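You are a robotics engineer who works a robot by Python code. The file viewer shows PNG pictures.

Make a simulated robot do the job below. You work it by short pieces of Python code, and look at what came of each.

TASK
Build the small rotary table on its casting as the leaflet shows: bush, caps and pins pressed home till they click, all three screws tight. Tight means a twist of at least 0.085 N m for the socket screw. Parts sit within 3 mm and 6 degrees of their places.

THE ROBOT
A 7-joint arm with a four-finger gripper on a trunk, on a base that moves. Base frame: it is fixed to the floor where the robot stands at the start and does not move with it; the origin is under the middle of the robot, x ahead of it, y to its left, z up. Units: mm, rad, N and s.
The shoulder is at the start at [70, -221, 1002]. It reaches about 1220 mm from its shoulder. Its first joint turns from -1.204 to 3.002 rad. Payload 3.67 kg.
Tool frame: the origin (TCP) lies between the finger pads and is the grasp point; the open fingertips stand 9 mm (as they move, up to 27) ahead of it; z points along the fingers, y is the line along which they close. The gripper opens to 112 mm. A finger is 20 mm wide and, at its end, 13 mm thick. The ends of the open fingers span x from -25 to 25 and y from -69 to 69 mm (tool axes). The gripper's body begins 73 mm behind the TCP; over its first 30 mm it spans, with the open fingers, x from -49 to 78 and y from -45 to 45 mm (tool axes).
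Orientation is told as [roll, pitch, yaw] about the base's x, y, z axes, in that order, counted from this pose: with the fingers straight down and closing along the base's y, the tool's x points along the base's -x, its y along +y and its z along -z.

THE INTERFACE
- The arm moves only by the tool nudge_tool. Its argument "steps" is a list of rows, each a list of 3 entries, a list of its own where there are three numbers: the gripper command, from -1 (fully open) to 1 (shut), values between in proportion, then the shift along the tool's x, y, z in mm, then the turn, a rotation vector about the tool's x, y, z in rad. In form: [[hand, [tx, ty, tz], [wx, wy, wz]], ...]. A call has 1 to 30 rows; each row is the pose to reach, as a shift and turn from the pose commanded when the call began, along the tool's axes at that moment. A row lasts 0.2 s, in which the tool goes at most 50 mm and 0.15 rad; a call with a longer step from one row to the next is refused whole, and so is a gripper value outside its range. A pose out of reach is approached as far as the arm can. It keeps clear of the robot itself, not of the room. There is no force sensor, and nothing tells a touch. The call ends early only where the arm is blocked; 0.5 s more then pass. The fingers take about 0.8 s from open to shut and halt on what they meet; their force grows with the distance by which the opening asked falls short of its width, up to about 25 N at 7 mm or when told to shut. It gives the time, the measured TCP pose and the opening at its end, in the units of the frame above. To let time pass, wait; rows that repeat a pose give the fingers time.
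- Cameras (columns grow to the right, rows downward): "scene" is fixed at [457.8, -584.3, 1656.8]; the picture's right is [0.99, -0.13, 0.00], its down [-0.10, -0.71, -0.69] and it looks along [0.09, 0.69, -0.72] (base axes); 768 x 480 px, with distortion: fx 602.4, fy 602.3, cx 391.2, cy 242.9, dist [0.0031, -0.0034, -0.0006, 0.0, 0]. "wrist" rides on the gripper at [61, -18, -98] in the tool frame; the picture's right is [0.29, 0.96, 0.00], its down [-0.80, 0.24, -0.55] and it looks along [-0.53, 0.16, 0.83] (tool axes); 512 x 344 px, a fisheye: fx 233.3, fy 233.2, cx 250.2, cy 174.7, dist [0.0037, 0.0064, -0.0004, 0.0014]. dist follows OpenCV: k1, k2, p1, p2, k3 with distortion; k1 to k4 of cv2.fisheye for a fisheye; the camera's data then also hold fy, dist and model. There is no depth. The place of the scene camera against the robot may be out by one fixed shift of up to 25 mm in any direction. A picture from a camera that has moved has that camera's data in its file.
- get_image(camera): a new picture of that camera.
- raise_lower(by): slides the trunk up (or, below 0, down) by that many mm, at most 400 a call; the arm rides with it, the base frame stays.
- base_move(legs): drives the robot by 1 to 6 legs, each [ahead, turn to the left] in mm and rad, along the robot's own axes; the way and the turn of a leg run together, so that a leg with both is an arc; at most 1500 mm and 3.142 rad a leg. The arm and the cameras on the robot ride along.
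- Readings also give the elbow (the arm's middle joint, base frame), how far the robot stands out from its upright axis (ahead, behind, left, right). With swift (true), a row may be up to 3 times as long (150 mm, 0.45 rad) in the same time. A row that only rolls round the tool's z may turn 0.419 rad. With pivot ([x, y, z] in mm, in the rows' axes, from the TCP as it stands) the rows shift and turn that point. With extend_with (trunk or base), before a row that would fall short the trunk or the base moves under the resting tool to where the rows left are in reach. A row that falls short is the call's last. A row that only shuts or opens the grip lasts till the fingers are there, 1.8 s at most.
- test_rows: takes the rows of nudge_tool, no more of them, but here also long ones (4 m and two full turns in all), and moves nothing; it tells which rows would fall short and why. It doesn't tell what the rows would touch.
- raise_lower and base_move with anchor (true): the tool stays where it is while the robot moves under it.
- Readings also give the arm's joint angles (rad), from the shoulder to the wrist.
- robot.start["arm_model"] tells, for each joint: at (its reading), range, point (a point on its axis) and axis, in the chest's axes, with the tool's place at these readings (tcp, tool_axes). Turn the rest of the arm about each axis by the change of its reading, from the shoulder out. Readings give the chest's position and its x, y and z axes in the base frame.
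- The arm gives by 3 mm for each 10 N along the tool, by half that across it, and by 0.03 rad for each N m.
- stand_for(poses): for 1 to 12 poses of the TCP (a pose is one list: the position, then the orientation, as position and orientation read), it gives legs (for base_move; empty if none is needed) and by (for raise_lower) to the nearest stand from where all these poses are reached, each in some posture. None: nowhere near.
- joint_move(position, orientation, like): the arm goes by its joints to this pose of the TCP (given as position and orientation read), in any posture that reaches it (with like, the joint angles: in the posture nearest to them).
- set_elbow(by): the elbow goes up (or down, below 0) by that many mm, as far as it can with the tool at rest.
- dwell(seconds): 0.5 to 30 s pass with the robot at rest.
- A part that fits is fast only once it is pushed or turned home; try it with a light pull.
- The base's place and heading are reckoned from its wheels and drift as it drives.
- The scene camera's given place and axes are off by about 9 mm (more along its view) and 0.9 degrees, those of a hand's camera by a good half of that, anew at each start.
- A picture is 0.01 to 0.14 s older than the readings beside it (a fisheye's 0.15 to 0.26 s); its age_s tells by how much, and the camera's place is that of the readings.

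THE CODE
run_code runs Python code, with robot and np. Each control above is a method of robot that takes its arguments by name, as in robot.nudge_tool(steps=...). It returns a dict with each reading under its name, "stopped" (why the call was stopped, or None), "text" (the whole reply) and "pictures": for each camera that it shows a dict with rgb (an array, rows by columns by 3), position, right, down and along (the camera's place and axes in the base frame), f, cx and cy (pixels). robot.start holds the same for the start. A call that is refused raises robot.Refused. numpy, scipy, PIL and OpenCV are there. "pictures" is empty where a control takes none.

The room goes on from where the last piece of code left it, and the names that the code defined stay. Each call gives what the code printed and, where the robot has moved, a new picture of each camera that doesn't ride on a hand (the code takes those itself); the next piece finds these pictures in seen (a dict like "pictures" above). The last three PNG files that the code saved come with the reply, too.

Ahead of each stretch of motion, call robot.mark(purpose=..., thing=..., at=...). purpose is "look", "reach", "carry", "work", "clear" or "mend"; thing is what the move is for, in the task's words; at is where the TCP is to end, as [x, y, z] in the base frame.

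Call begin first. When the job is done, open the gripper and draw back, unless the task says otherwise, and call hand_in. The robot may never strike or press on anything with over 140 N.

Request:
begin()

```text
The code runs in /workdir/runs/start0.
t: 0.0
position: [632.2, 72.1, 1197.7]
orientation: [0.0, -0.001, 0.001]
opening: 112.1
joint angles: [2.939, -0.131, 0.443, 1.573, 0.031, -1.33, 0.454]
elbow: [207.3, -137.6, 1499.1]
trunk travel left (down, up): [-450.0, 390.0]
robot x, y, heading: [-3.1, 1.3, -0.001]
stands out: [690.0, 280.0, 300.0, 300.0]
chest position: [-0.1, 0.3, 1002.1]
chest axes: [[1.0, 0.0, -0.0001], [0.0, 1.0, 0.0001], [0.0001, -0.0001, 1.0]]
at 0 s; pictures: scene
```

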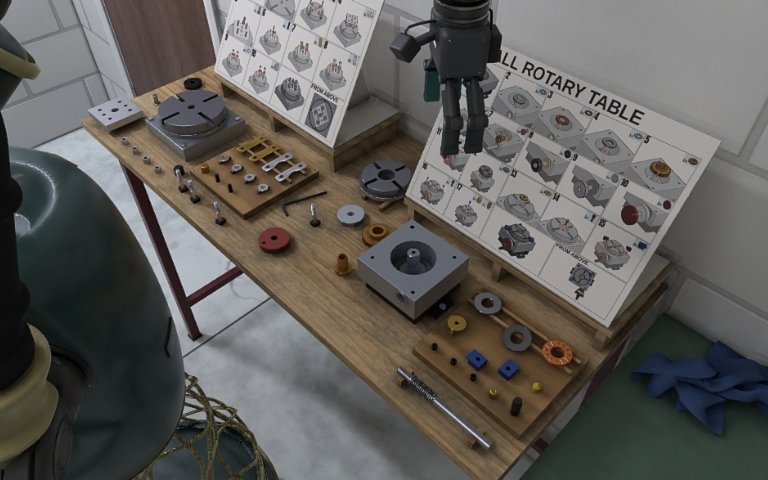

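```python
import cv2, json
from PIL import Image
s=robot.start
for k,v in s.items():
    if k!='pictures': print(k, v)
for c,p in s['pictures'].items():
    print(c,{k:v for k,v in p.items() if k!='rgb'})
r=robot.get_image(camera='wrist')
print(r['text'])
p=r['pictures']['wrist']
print({k:v for k,v in p.items() if k!='rgb'})
Image.fromarray(p['rgb']).resize((1536,1032),Image.LANCZOS).save('w.png')
Image.fromarray(s['pictures']['scene']['rgb']).resize((1920,1200),Image.LANCZOS).save('s.png')
```

```text
stopped None
text t: 0.0
position: [632.2, 72.1, 1197.7]
orientation: [0.0, -0.001, 0.001]
opening: 112.1
joint angles: [2.939, -0.131, 0.443, 1.573, 0.031, -1.33, 0.454]
elbow: [207.3, -137.6, 1499.1]
trunk travel left (down, up): [-450.0, 390.0]
robot x, y, heading: [-3.1, 1.3, -0.001]
stands out: [690.0, 280.0, 300.0, 300.0]
chest position: [-0.1, 0.3, 1002.1]
chest axes: [[1.0, 0.0, -0.0001], [0.0, 1.0, 0.0001], [0.0001, -0.0001, 1.0]]
t 0.0
position [632.2, 72.1, 1197.7]
orientation [0.0, -0.001, 0.001]
opening 112.1
joint angles [2.939, -0.131, 0.443, 1.573, 0.031, -1.33, 0.454]
elbow [207.3, -137.6, 1499.1]
trunk travel left (down, up) [-450.0, 390.0]
robot x, y, heading [-3.1, 1.3, -0.001]
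stands out [690.0, 280.0, 300.0, 300.0]
chest position [-0.1, 0.3, 1002.1]
chest axes [[1.0, 0.0, -0.0001], [0.0, 1.0, 0.0001], [0.0001, -0.0001, 1.0]]
arm_model {'at': [2.93931, -0.1316, 0.44366, 1.57237, 0.03072, -1.33029, 0.45326], 'range': [[-1.15192, 2.96706], [-0.40143, 2.56563], [-2.56563, 2.56563], [0.03491, 2.51327], [-2.86234, 2.86234], [-2.00713, 2.00713], [-3.00197, 3.00197]], 'point': [[69.9, -136.0, 0.1], [69.9, -221.4, 0.1], [100.9, -200.9, 151.6], [205.3, -137.5, 496.5], [346.8, -67.3, 495.4], [631.8, 71.5, 417.7], [631.8, 71.5, 362.7]], 'axis': [[0.0, -1.0, 0.0001], [0.9796, 0.0, -0.2008], [0.199, 0.1314, 0.9711], [-0.4443, 0.8954, -0.0301], [0.8732, 0.4253, -0.2381], [0.4379, -0.899, 0.0002], [0.0002, -0.0002, -1.0]], 'slides': [False, False, False, False, False, False, False], 'tcp': [631.8, 71.5, 196.2], 'tool_axes': [[-1.0, 0.0, -0.0002], [0.0, 1.0, -0.0002], [0.0002, -0.0002, -1.0]]}
scene {'position': array([ 457.8, -584.3, 1656.8]), 'right': array([ 0.991, -0.134,  0.   ]), 'down': array([-0.0964, -0.7132, -0.6943]), 'along': array([ 0.093 ,  0.688 , -0.7197]), 'f': 602.4, 'cx': 391.2, 'cy': 242.9, 'fy': 602.3, 'dist': array([ 0.0031, -0.0034, -0.0006,  0.    ,  0.    ]), 'model': 'radial', 'age_s': 0.037}
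wrist {'position': array([ 571.4,   52.1, 1296.4]), 'right': array([-2.860e-01,  9.582e-01, -4.000e-04]), 'down': array([0.7975, 0.2383, 0.5543]), 'along': array([ 0.5311,  0.1583, -0.8323]), 'f': 233.3, 'cx': 250.2, 'cy': 174.7, 'fy': 233.2, 'dist': array([ 0.0037,  0.0064, -0.0004,  0.0014]), 'model': 'fisheye', 'age_s': 0.191}
taken
{'position': array([ 571.4,   52.1, 1296.4]), 'right': array([-2.860e-01,  9.582e-01, -4.000e-04]), 'down': array([0.7975, 0.2383, 0.5543]), 'along': array([ 0.5311,  0.1583, -0.8323]), 'f': 233.3, 'cx': 250.2, 'cy': 174.7, 'fy': 233.2, 'dist': array([ 0.0037,  0.0064, -0.0004,  0.0014]), 'model': 'fisheye', 'age_s': 0.191}
at 0 s; pictures: w.png, s.png
```

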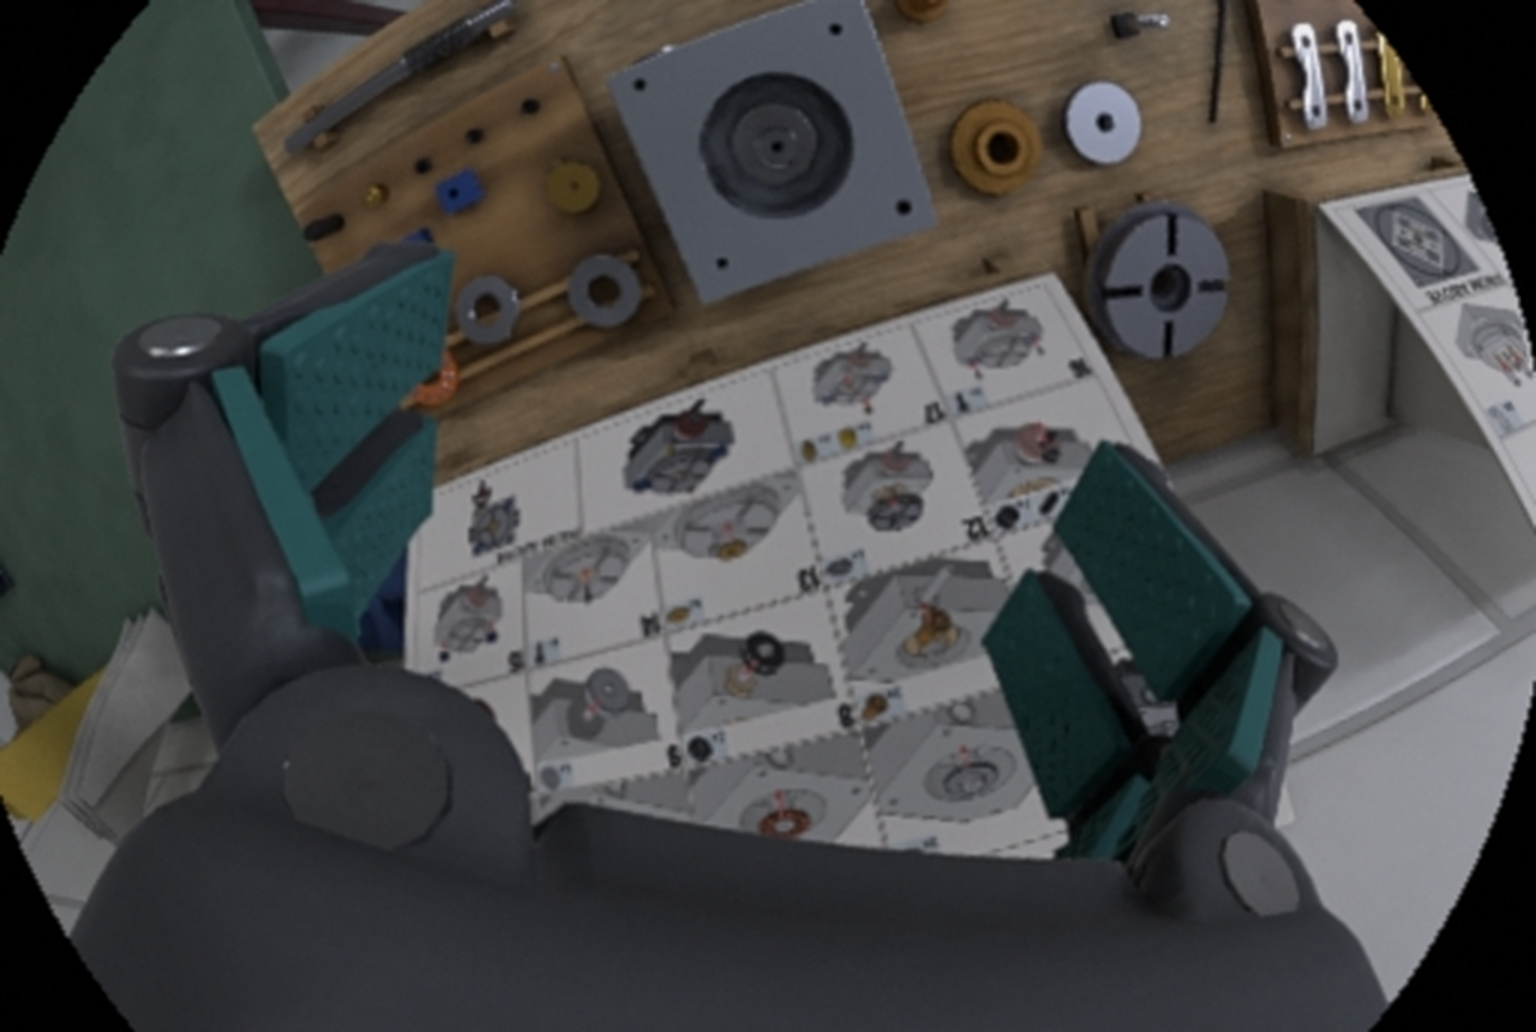

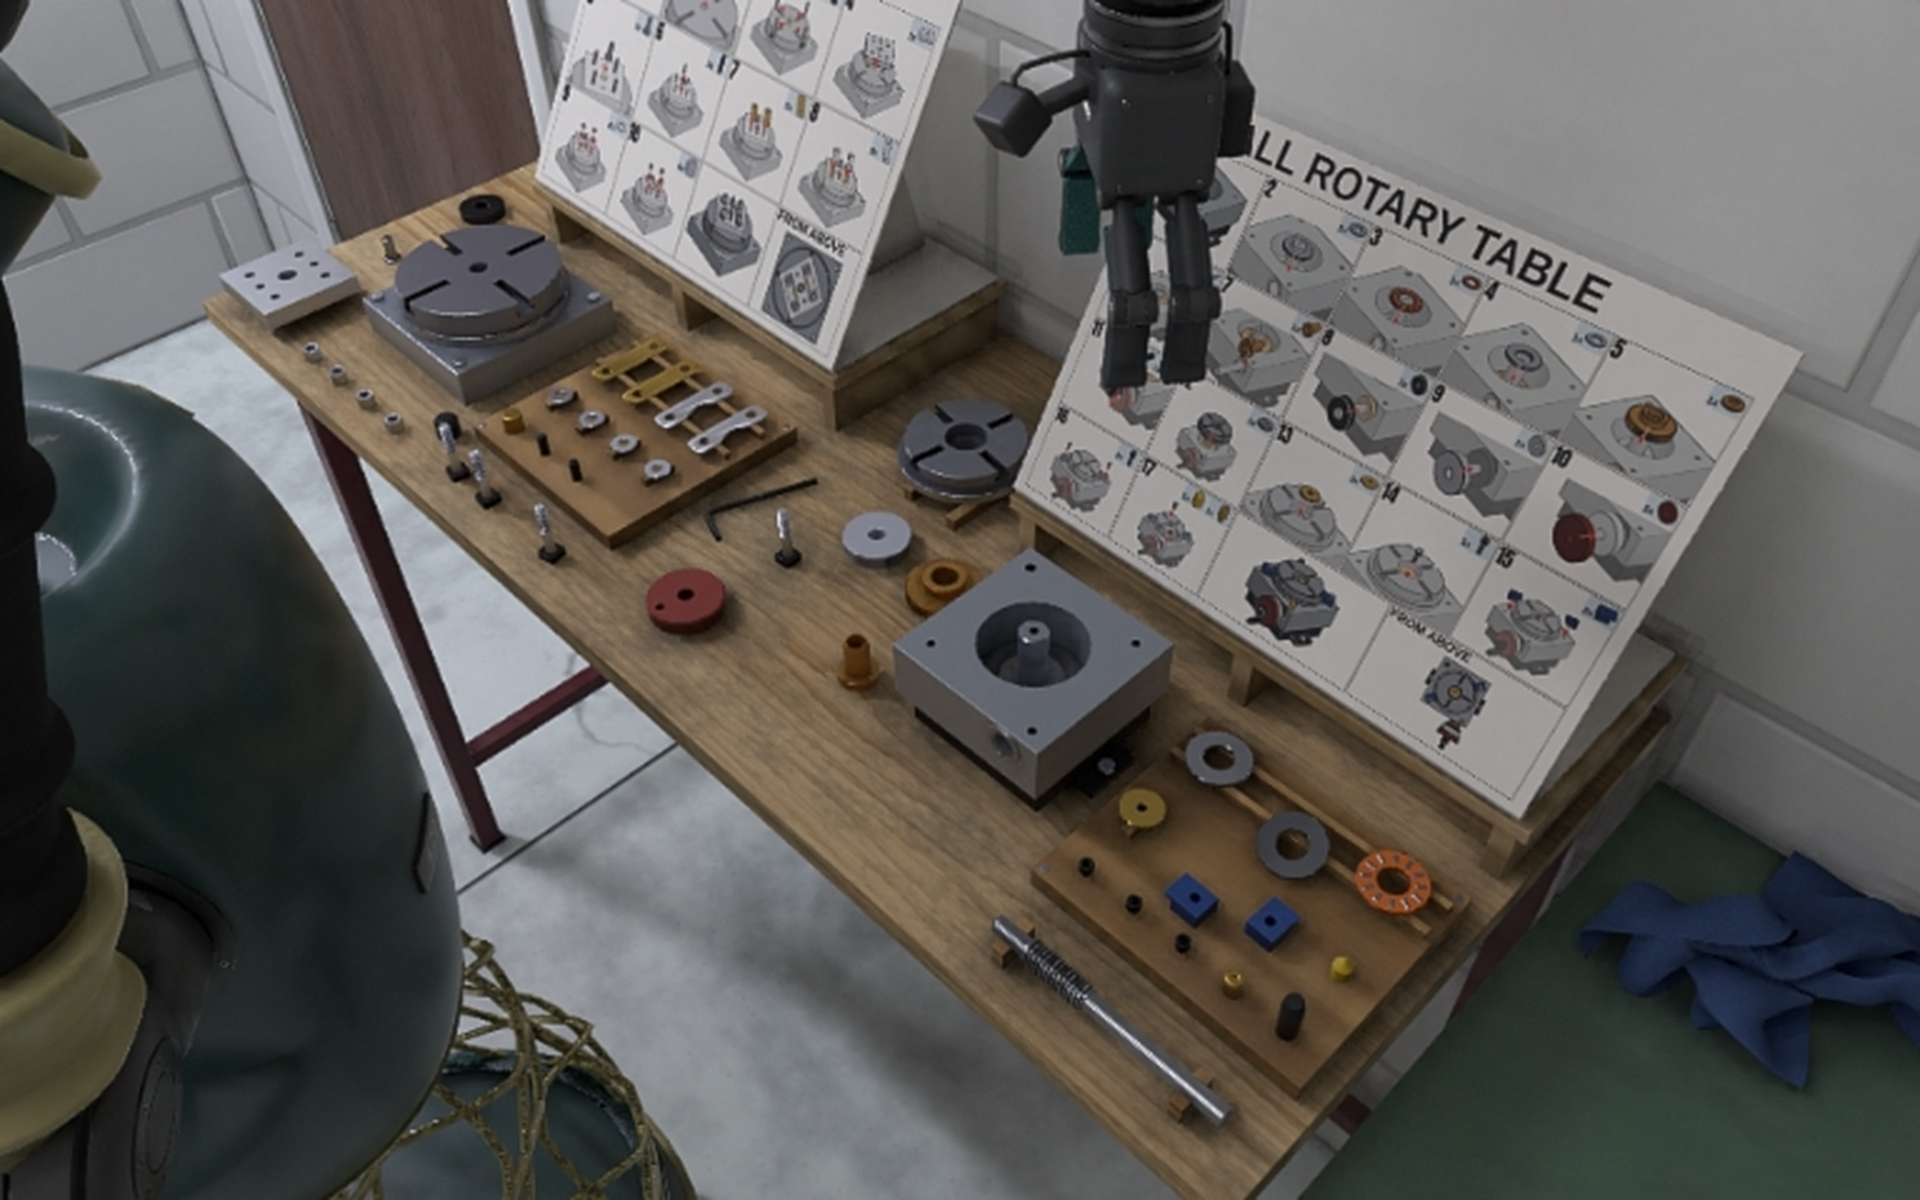

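```python
from scipy.spatial.transform import Rotation as Rot
def grab(cam,n=1):
    ps=[robot.get_image(camera=cam)['pictures'][cam] for i in range(n)]
    p=dict(ps[-1]); p['rgb']=np.mean([q['rgb'].astype(np.float32) for q in ps],0)
    if n>1: p['noise']=np.std([q['rgb'].astype(np.float32) for q in ps],0).mean()
    return p
S0=grab('scene',6); W0=grab('wrist',6)
print(S0['noise'],W0['noise'])
def crop(p,x0,y0,x1,y1,k,name,gain=1.0,gam=1.0):
    a=p['rgb'][y0:y1,x0:x1].astype(np.float32)
    a=cv2.resize(a,None,fx=k,fy=k,interpolation=cv2.INTER_CUBIC)
    a=255*np.clip(a*gain/255,0,1)**gam
    Image.fromarray(a.astype(np.uint8)).save(name)
crop(S0,400,50,730,330,5,'a.png')
crop(S0,340,200,610,460,6,'b.png',1.2)
crop(S0,160,130,430,290,6,'c.png',1.2)
```

```text
0.6723719 2.295814
at 0 s; pictures: a.png, b.png, c.png
```

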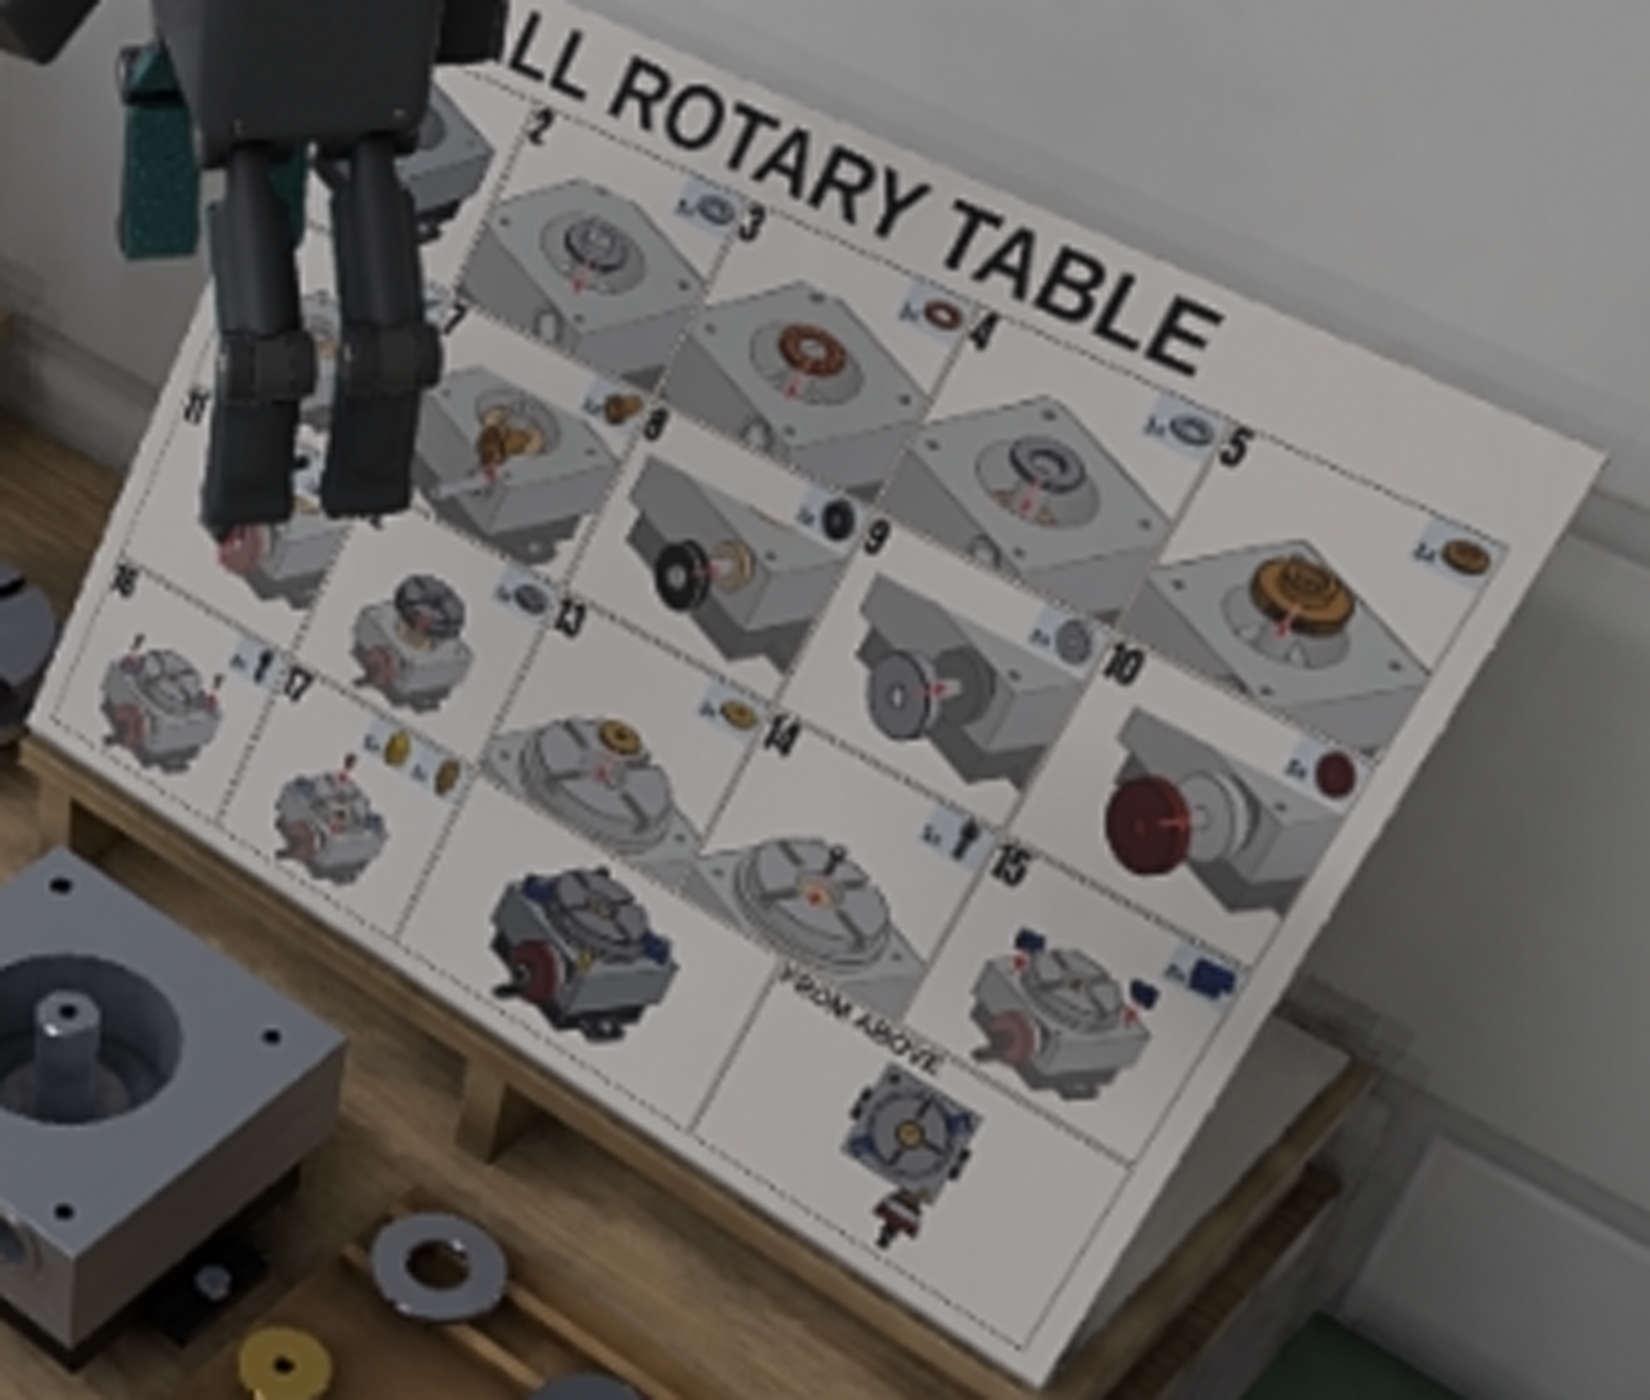

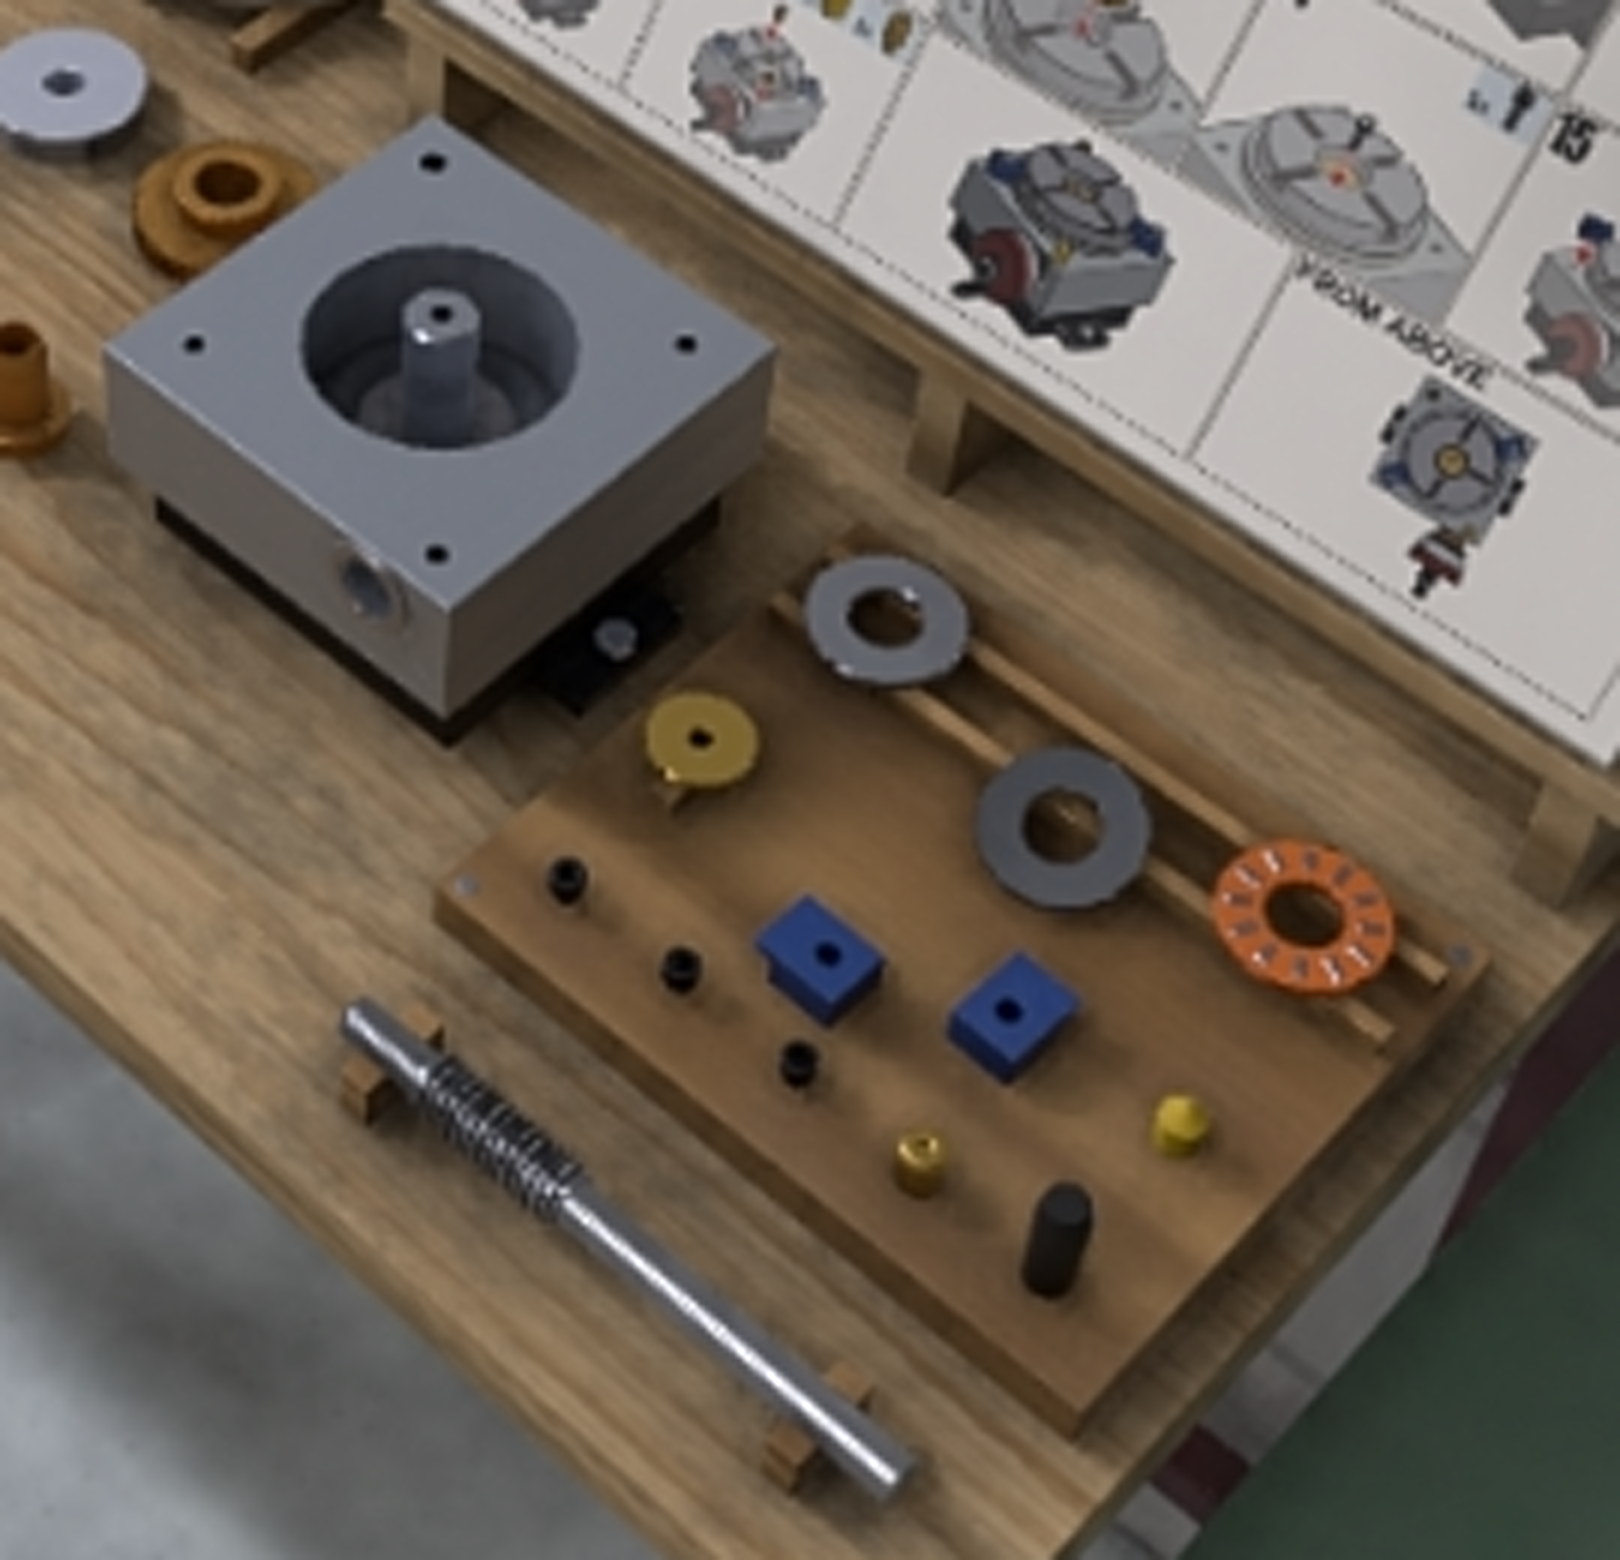

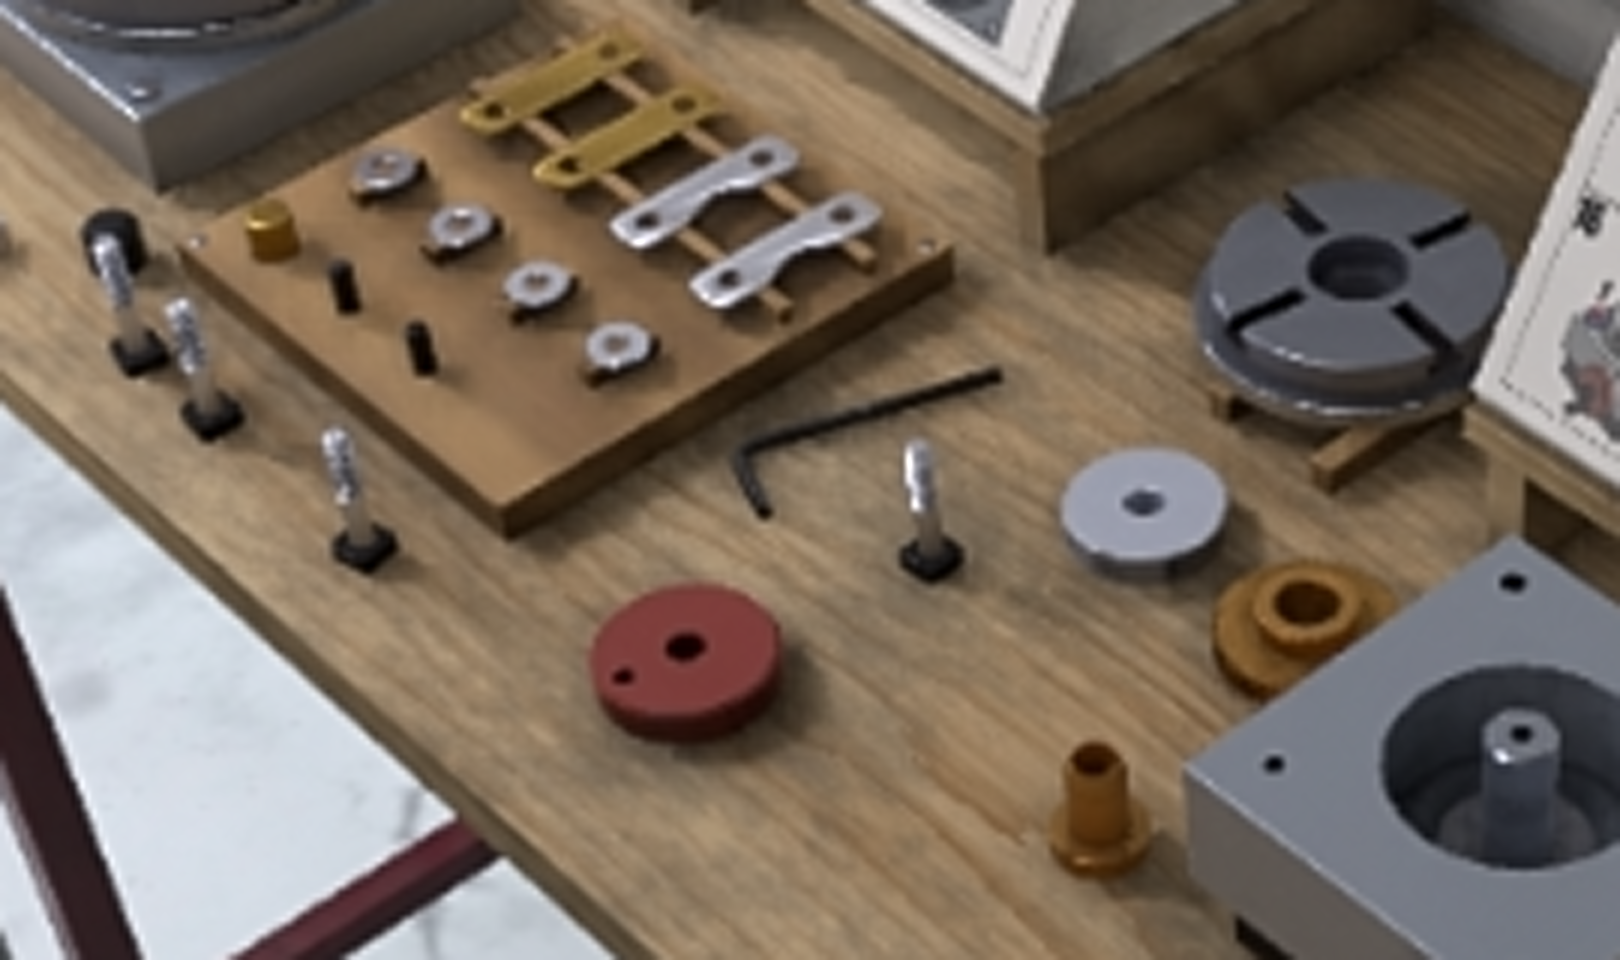

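```python
np.set_printoptions(precision=2,suppress=True,linewidth=160)
def camR(p): return np.stack([p['right'],p['down'],p['along']],1)
def proj(p,X):
    X=np.atleast_2d(np.asarray(X,float)); Y=(X-p['position'])@camR(p)
    d=p['dist']
    if p['model']=='fisheye':
        r=np.hypot(Y[:,0],Y[:,1])+1e-12; th=np.arctan2(r,Y[:,2])
        td=th*(1+d[0]*th**2+d[1]*th**4+d[2]*th**6+d[3]*th**8)
        x=Y[:,0]/r*td; y=Y[:,1]/r*td
    else:
        a=Y[:,0]/Y[:,2]; b=Y[:,1]/Y[:,2]; r2=a*a+b*b
        k=1+d[0]*r2+d[1]*r2**2+d[4]*r2**3
        x=a*k+2*d[2]*a*b+d[3]*(r2+2*a*a); y=b*k+d[2]*(r2+2*b*b)+2*d[3]*a*b
    return np.stack([x*p['f']+p['cx'],y*p['fy']+p['cy']],1)
def ray(p,uv):
    uv=np.atleast_2d(np.asarray(uv,float)); x=(uv[:,0]-p['cx'])/p['f']; y=(uv[:,1]-p['cy'])/p['fy']; d=p['dist']
    if p['model']=='fisheye':
        td=np.hypot(x,y)+1e-12; th=td.copy()
        for i in range(20): th=td/(1+d[0]*th**2+d[1]*th**4+d[2]*th**6+d[3]*th**8)
        v=np.stack([x/td*np.sin(th),y/td*np.sin(th),np.cos(th)],1)
    else:
        a=x.copy();b=y.copy()
        for i in range(10):
            r2=a*a+b*b;k=1+d[0]*r2+d[1]*r2**2+d[4]*r2**3
            a,b=(x-2*d[2]*a*b-d[3]*(r2+2*a*a))/k,(y-d[2]*(r2+2*b*b)-2*d[3]*a*b)/k
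        v=np.stack([a,b,np.ones_like(a)],1)
    v=v@camR(p).T
    return v/np.linalg.norm(v,axis=1,keepdims=True)
def onz(p,uv,z):
    v=ray(p,uv); t=(z-p['position'][2])/v[:,2]; return np.squeeze(p['position']+v*t[:,None])
def tri(obs):
    A=np.zeros((3,3));b=np.zeros(3)
    for p,uv in obs:
        v=ray(p,uv)[0];M=np.eye(3)-np.outer(v,v);A+=M;b+=M@p['position']
    X=np.linalg.solve(A,b)
    return X,np.array([np.linalg.norm(proj(p,X)[0]-uv) for p,uv in obs])
def cs(x,y,x0,y0,k): return ((x+.5)/k-.5+x0,(y+.5)/k-.5+y0)
b_=lambda x,y:cs(x,y,340,200,6); c_=lambda x,y:cs(x,y,160,130,6); w_=lambda x,y:cs(x,y,0,0,3)
F0={'hFR':(b_(436,554),w_(640,84)),'hBR':(b_(686,344),w_(722,262)),'hBL':(b_(432,162),w_(903,207)),'hFL':(b_(194,344),w_(835,29)),
'post':(b_(441,314),w_(777,146)),'w1':(b_(887,618),w_(604,290)),'w2':(b_(1063,826),w_(487,309)),'bw':(b_(701,738),w_(574,186)),
's1':(b_(567,875),w_(531,106)),'s2':(b_(681,965),w_(475,135)),'s3':(b_(799,1058),w_(423,165)),'c1':(b_(827,954),w_(453,192)),
'dial':(c_(1143,502),w_(1105,122)),'wheel':(c_(1308,600),w_(1001,148)),'table':(c_(1358,267),w_(1170,288)),'keyend':(c_(1000,375),w_(1214,122)),
'corner':(b_(1020,1600),w_(253,126))}
for k,(a,b) in F0.items():
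    print(k,*tri([(S0,a),(W0,b)]))
```

```text
hFR [569.91  -4.31 936.62] [0.62 0.69]
hBR [648.76  59.57 936.29] [0.63 0.7 ]
hBL [592.09 139.19 935.08] [0.76 0.86]
hFL [516.61  77.73 935.38] [0.6  0.68]
post [582.51  68.27 948.16] [0.55 0.65]
w1 [694.33  -3.19 888.11] [0.51 0.5 ]
w2 [723.33 -74.53 887.02] [0.76 0.66]
bw [636.58 -34.81 886.81] [0.52 0.51]
s1 [594.63 -71.19 884.88] [0.82 0.76]
s2 [ 617.59 -101.61  885.28] [0.66 0.6 ]
s3 [ 640.67 -131.85  885.83] [0.71 0.61]
c1 [ 653.06 -106.92  891.17] [0.72 0.64]
dial [493.18 258.29 867.45] [0.42 0.42]
wheel [539.3  196.3  878.41] [0.64 0.66]
table [573.   339.37 888.85] [0.47 0.48]
keyend [450.56 341.61 854.43] [0.22 0.18]
corner [ 643.21 -270.21  884.21] [10.37  6.72]
at 0 s; pictures: none, as the robot has not moved
```

```python
for k,uv in {'cFR':b_(452,606),'cBR':b_(778,347),'cBL':b_(432,116),'cFL':b_(104,350)}.items(): print(k,onz(S0,uv,936))
for k,uv in {'cBR':w_(706,303),'cBL':w_(937,222),'cFR':w_(608,78)}.items(): print(k,onz(W0,uv,936))
for uv in [(85,120),(300,305),(470,470),(500,475),(672,280),(600,372)]: print(uv,onz(S0,uv,852))
def ortho(p,O,eu,ev,nu,nv,res):
    uu,vv=np.meshgrid((np.arange(nu)-nu/2)*res,(np.arange(nv)-nv/2)*res)
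    X=np.asarray(O)+uu[...,None]*np.asarray(eu)+vv[...,None]*np.asarray(ev)
    uv=proj(p,X.reshape(-1,3)).reshape(nv,nu,2).astype(np.float32)
    return cv2.remap(p['rgb'].astype(np.float32),uv[...,0],uv[...,1],cv2.INTER_CUBIC)
def save(a,name,gain=1,gam=1): Image.fromarray((255*np.clip(a*gain/255,0,1)**gam).astype(np.uint8)).save(name)
a=ortho(S0,[450,300,852],[0,-1,0],[-1,0,0],1600,1200,1.0)
save(a,'a.png',1.2)
a_=lambda x,y:cs(x,y,400,50,5)
L=[tri([(S0,a_(22,730)),(W0,w_(1056,274))]),tri([(S0,a_(910,1135)),(W0,w_(494,522))]),tri([(S0,a_(680,575)),(W0,w_(762,652))]),tri([(S0,a_(812,348)),(W0,w_(783,820))])]
for l in L: print(l)
```

```text
cFR [570.37 -21.   936.  ]
cBR [672.22  55.26 936.  ]
cBL [593.58 157.13 936.  ]
cFL [491.24  78.63 936.  ]
cBR [673.74  57.51 936.  ]
cBL [594.5  158.41 936.  ]
cFR [571.29 -20.82 936.  ]
(85, 120) [-85.88 670.1  852.  ]
(300, 305) [389.68  61.26 852.  ]
(470, 470) [ 610.53 -255.13  852.  ]
(500, 475) [ 649.21 -267.31  852.  ]
(672, 280) [1037.     29.49  852.  ]
(600, 372) [ 843.05 -131.53  852.  ]
(array([595.73, 245.12, 912.05]), array([0.95, 1.01]))
(array([823.56, -31.99, 965.49]), array([0.32, 0.3 ]))
(array([ 781.11,  119.42, 1066.48]), array([1.04, 1.18]))
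(array([ 815.18,  138.6 , 1133.28]), array([0.27, 0.31]))
at 0 s; pictures: a.png
```

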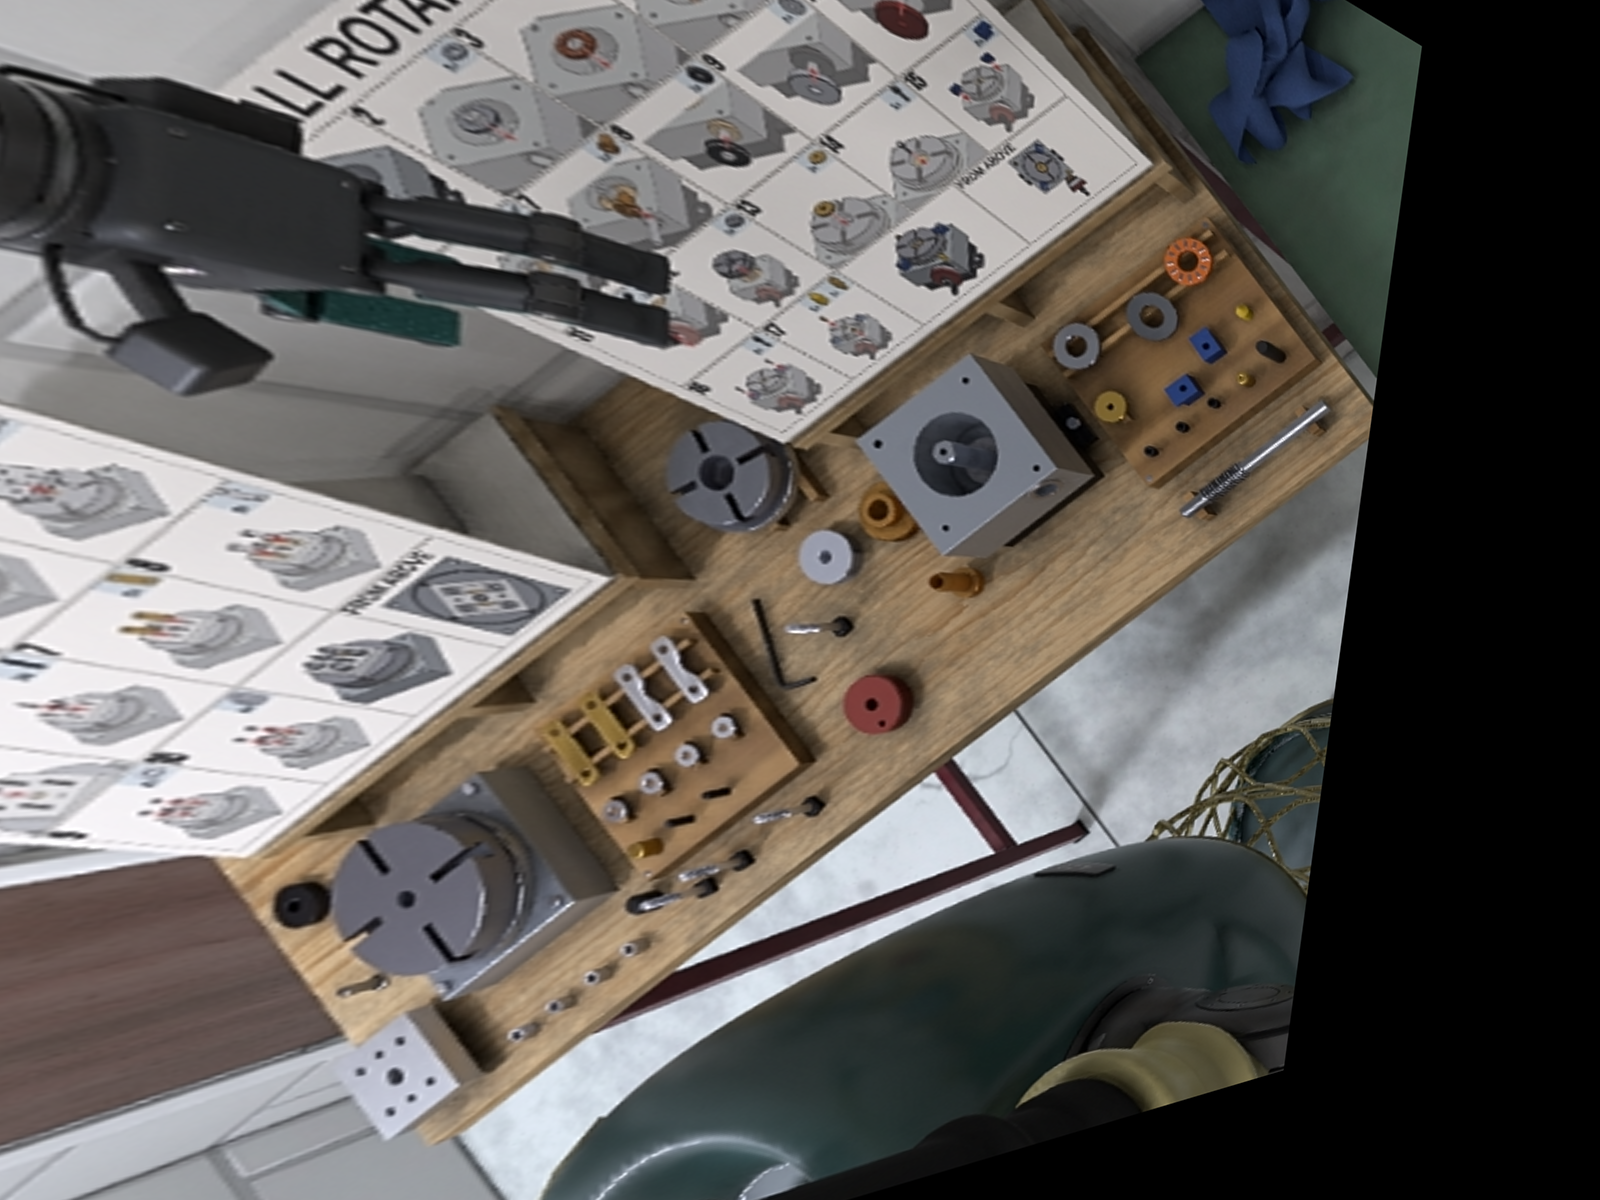

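```python
P=np.array([l[0] for l in L]); c=P.mean(0); n=np.linalg.svd(P-c)[2][2]; n*=np.sign(n[2]); print(n,(P-c)@n)
def onpl(p,uv,c,n):
    v=ray(p,uv); t=((c-p['position'])@n)/(v@n); return np.squeeze(p['position']+v*t[:,None])
LC=np.array([onpl(S0,a_(*q),c,n) for q in [(22,730),(1040,1388),(1607,457)]]); print(LC)
leu=LC[1]-LC[0]; print(np.linalg.norm(leu)); leu/=np.linalg.norm(leu); lev=np.cross(leu,n); print(leu,lev,np.linalg.norm(LC[2]-LC[1]))
LO=(LC[0]+LC[2])/2; Ln=n
save(ortho(S0,LO,leu,lev,1700,1500,0.27),'a.png',1.4)
save(ortho(W0,LO,leu,lev,1700,1500,0.27),'b.png',1.4)
```

```text
[-0.72 -0.5   0.47] [-0.27 -0.35  1.72 -1.11]
[[ 594.1   246.28  911.35]
 [ 846.75 -101.93  927.08]
 [ 960.33  -17.15 1191.99]]
430.4963350096529
[ 0.59 -0.81  0.04] [-0.36 -0.3  -0.88] 300.446221866379
at 0 s; pictures: a.png, b.png
```

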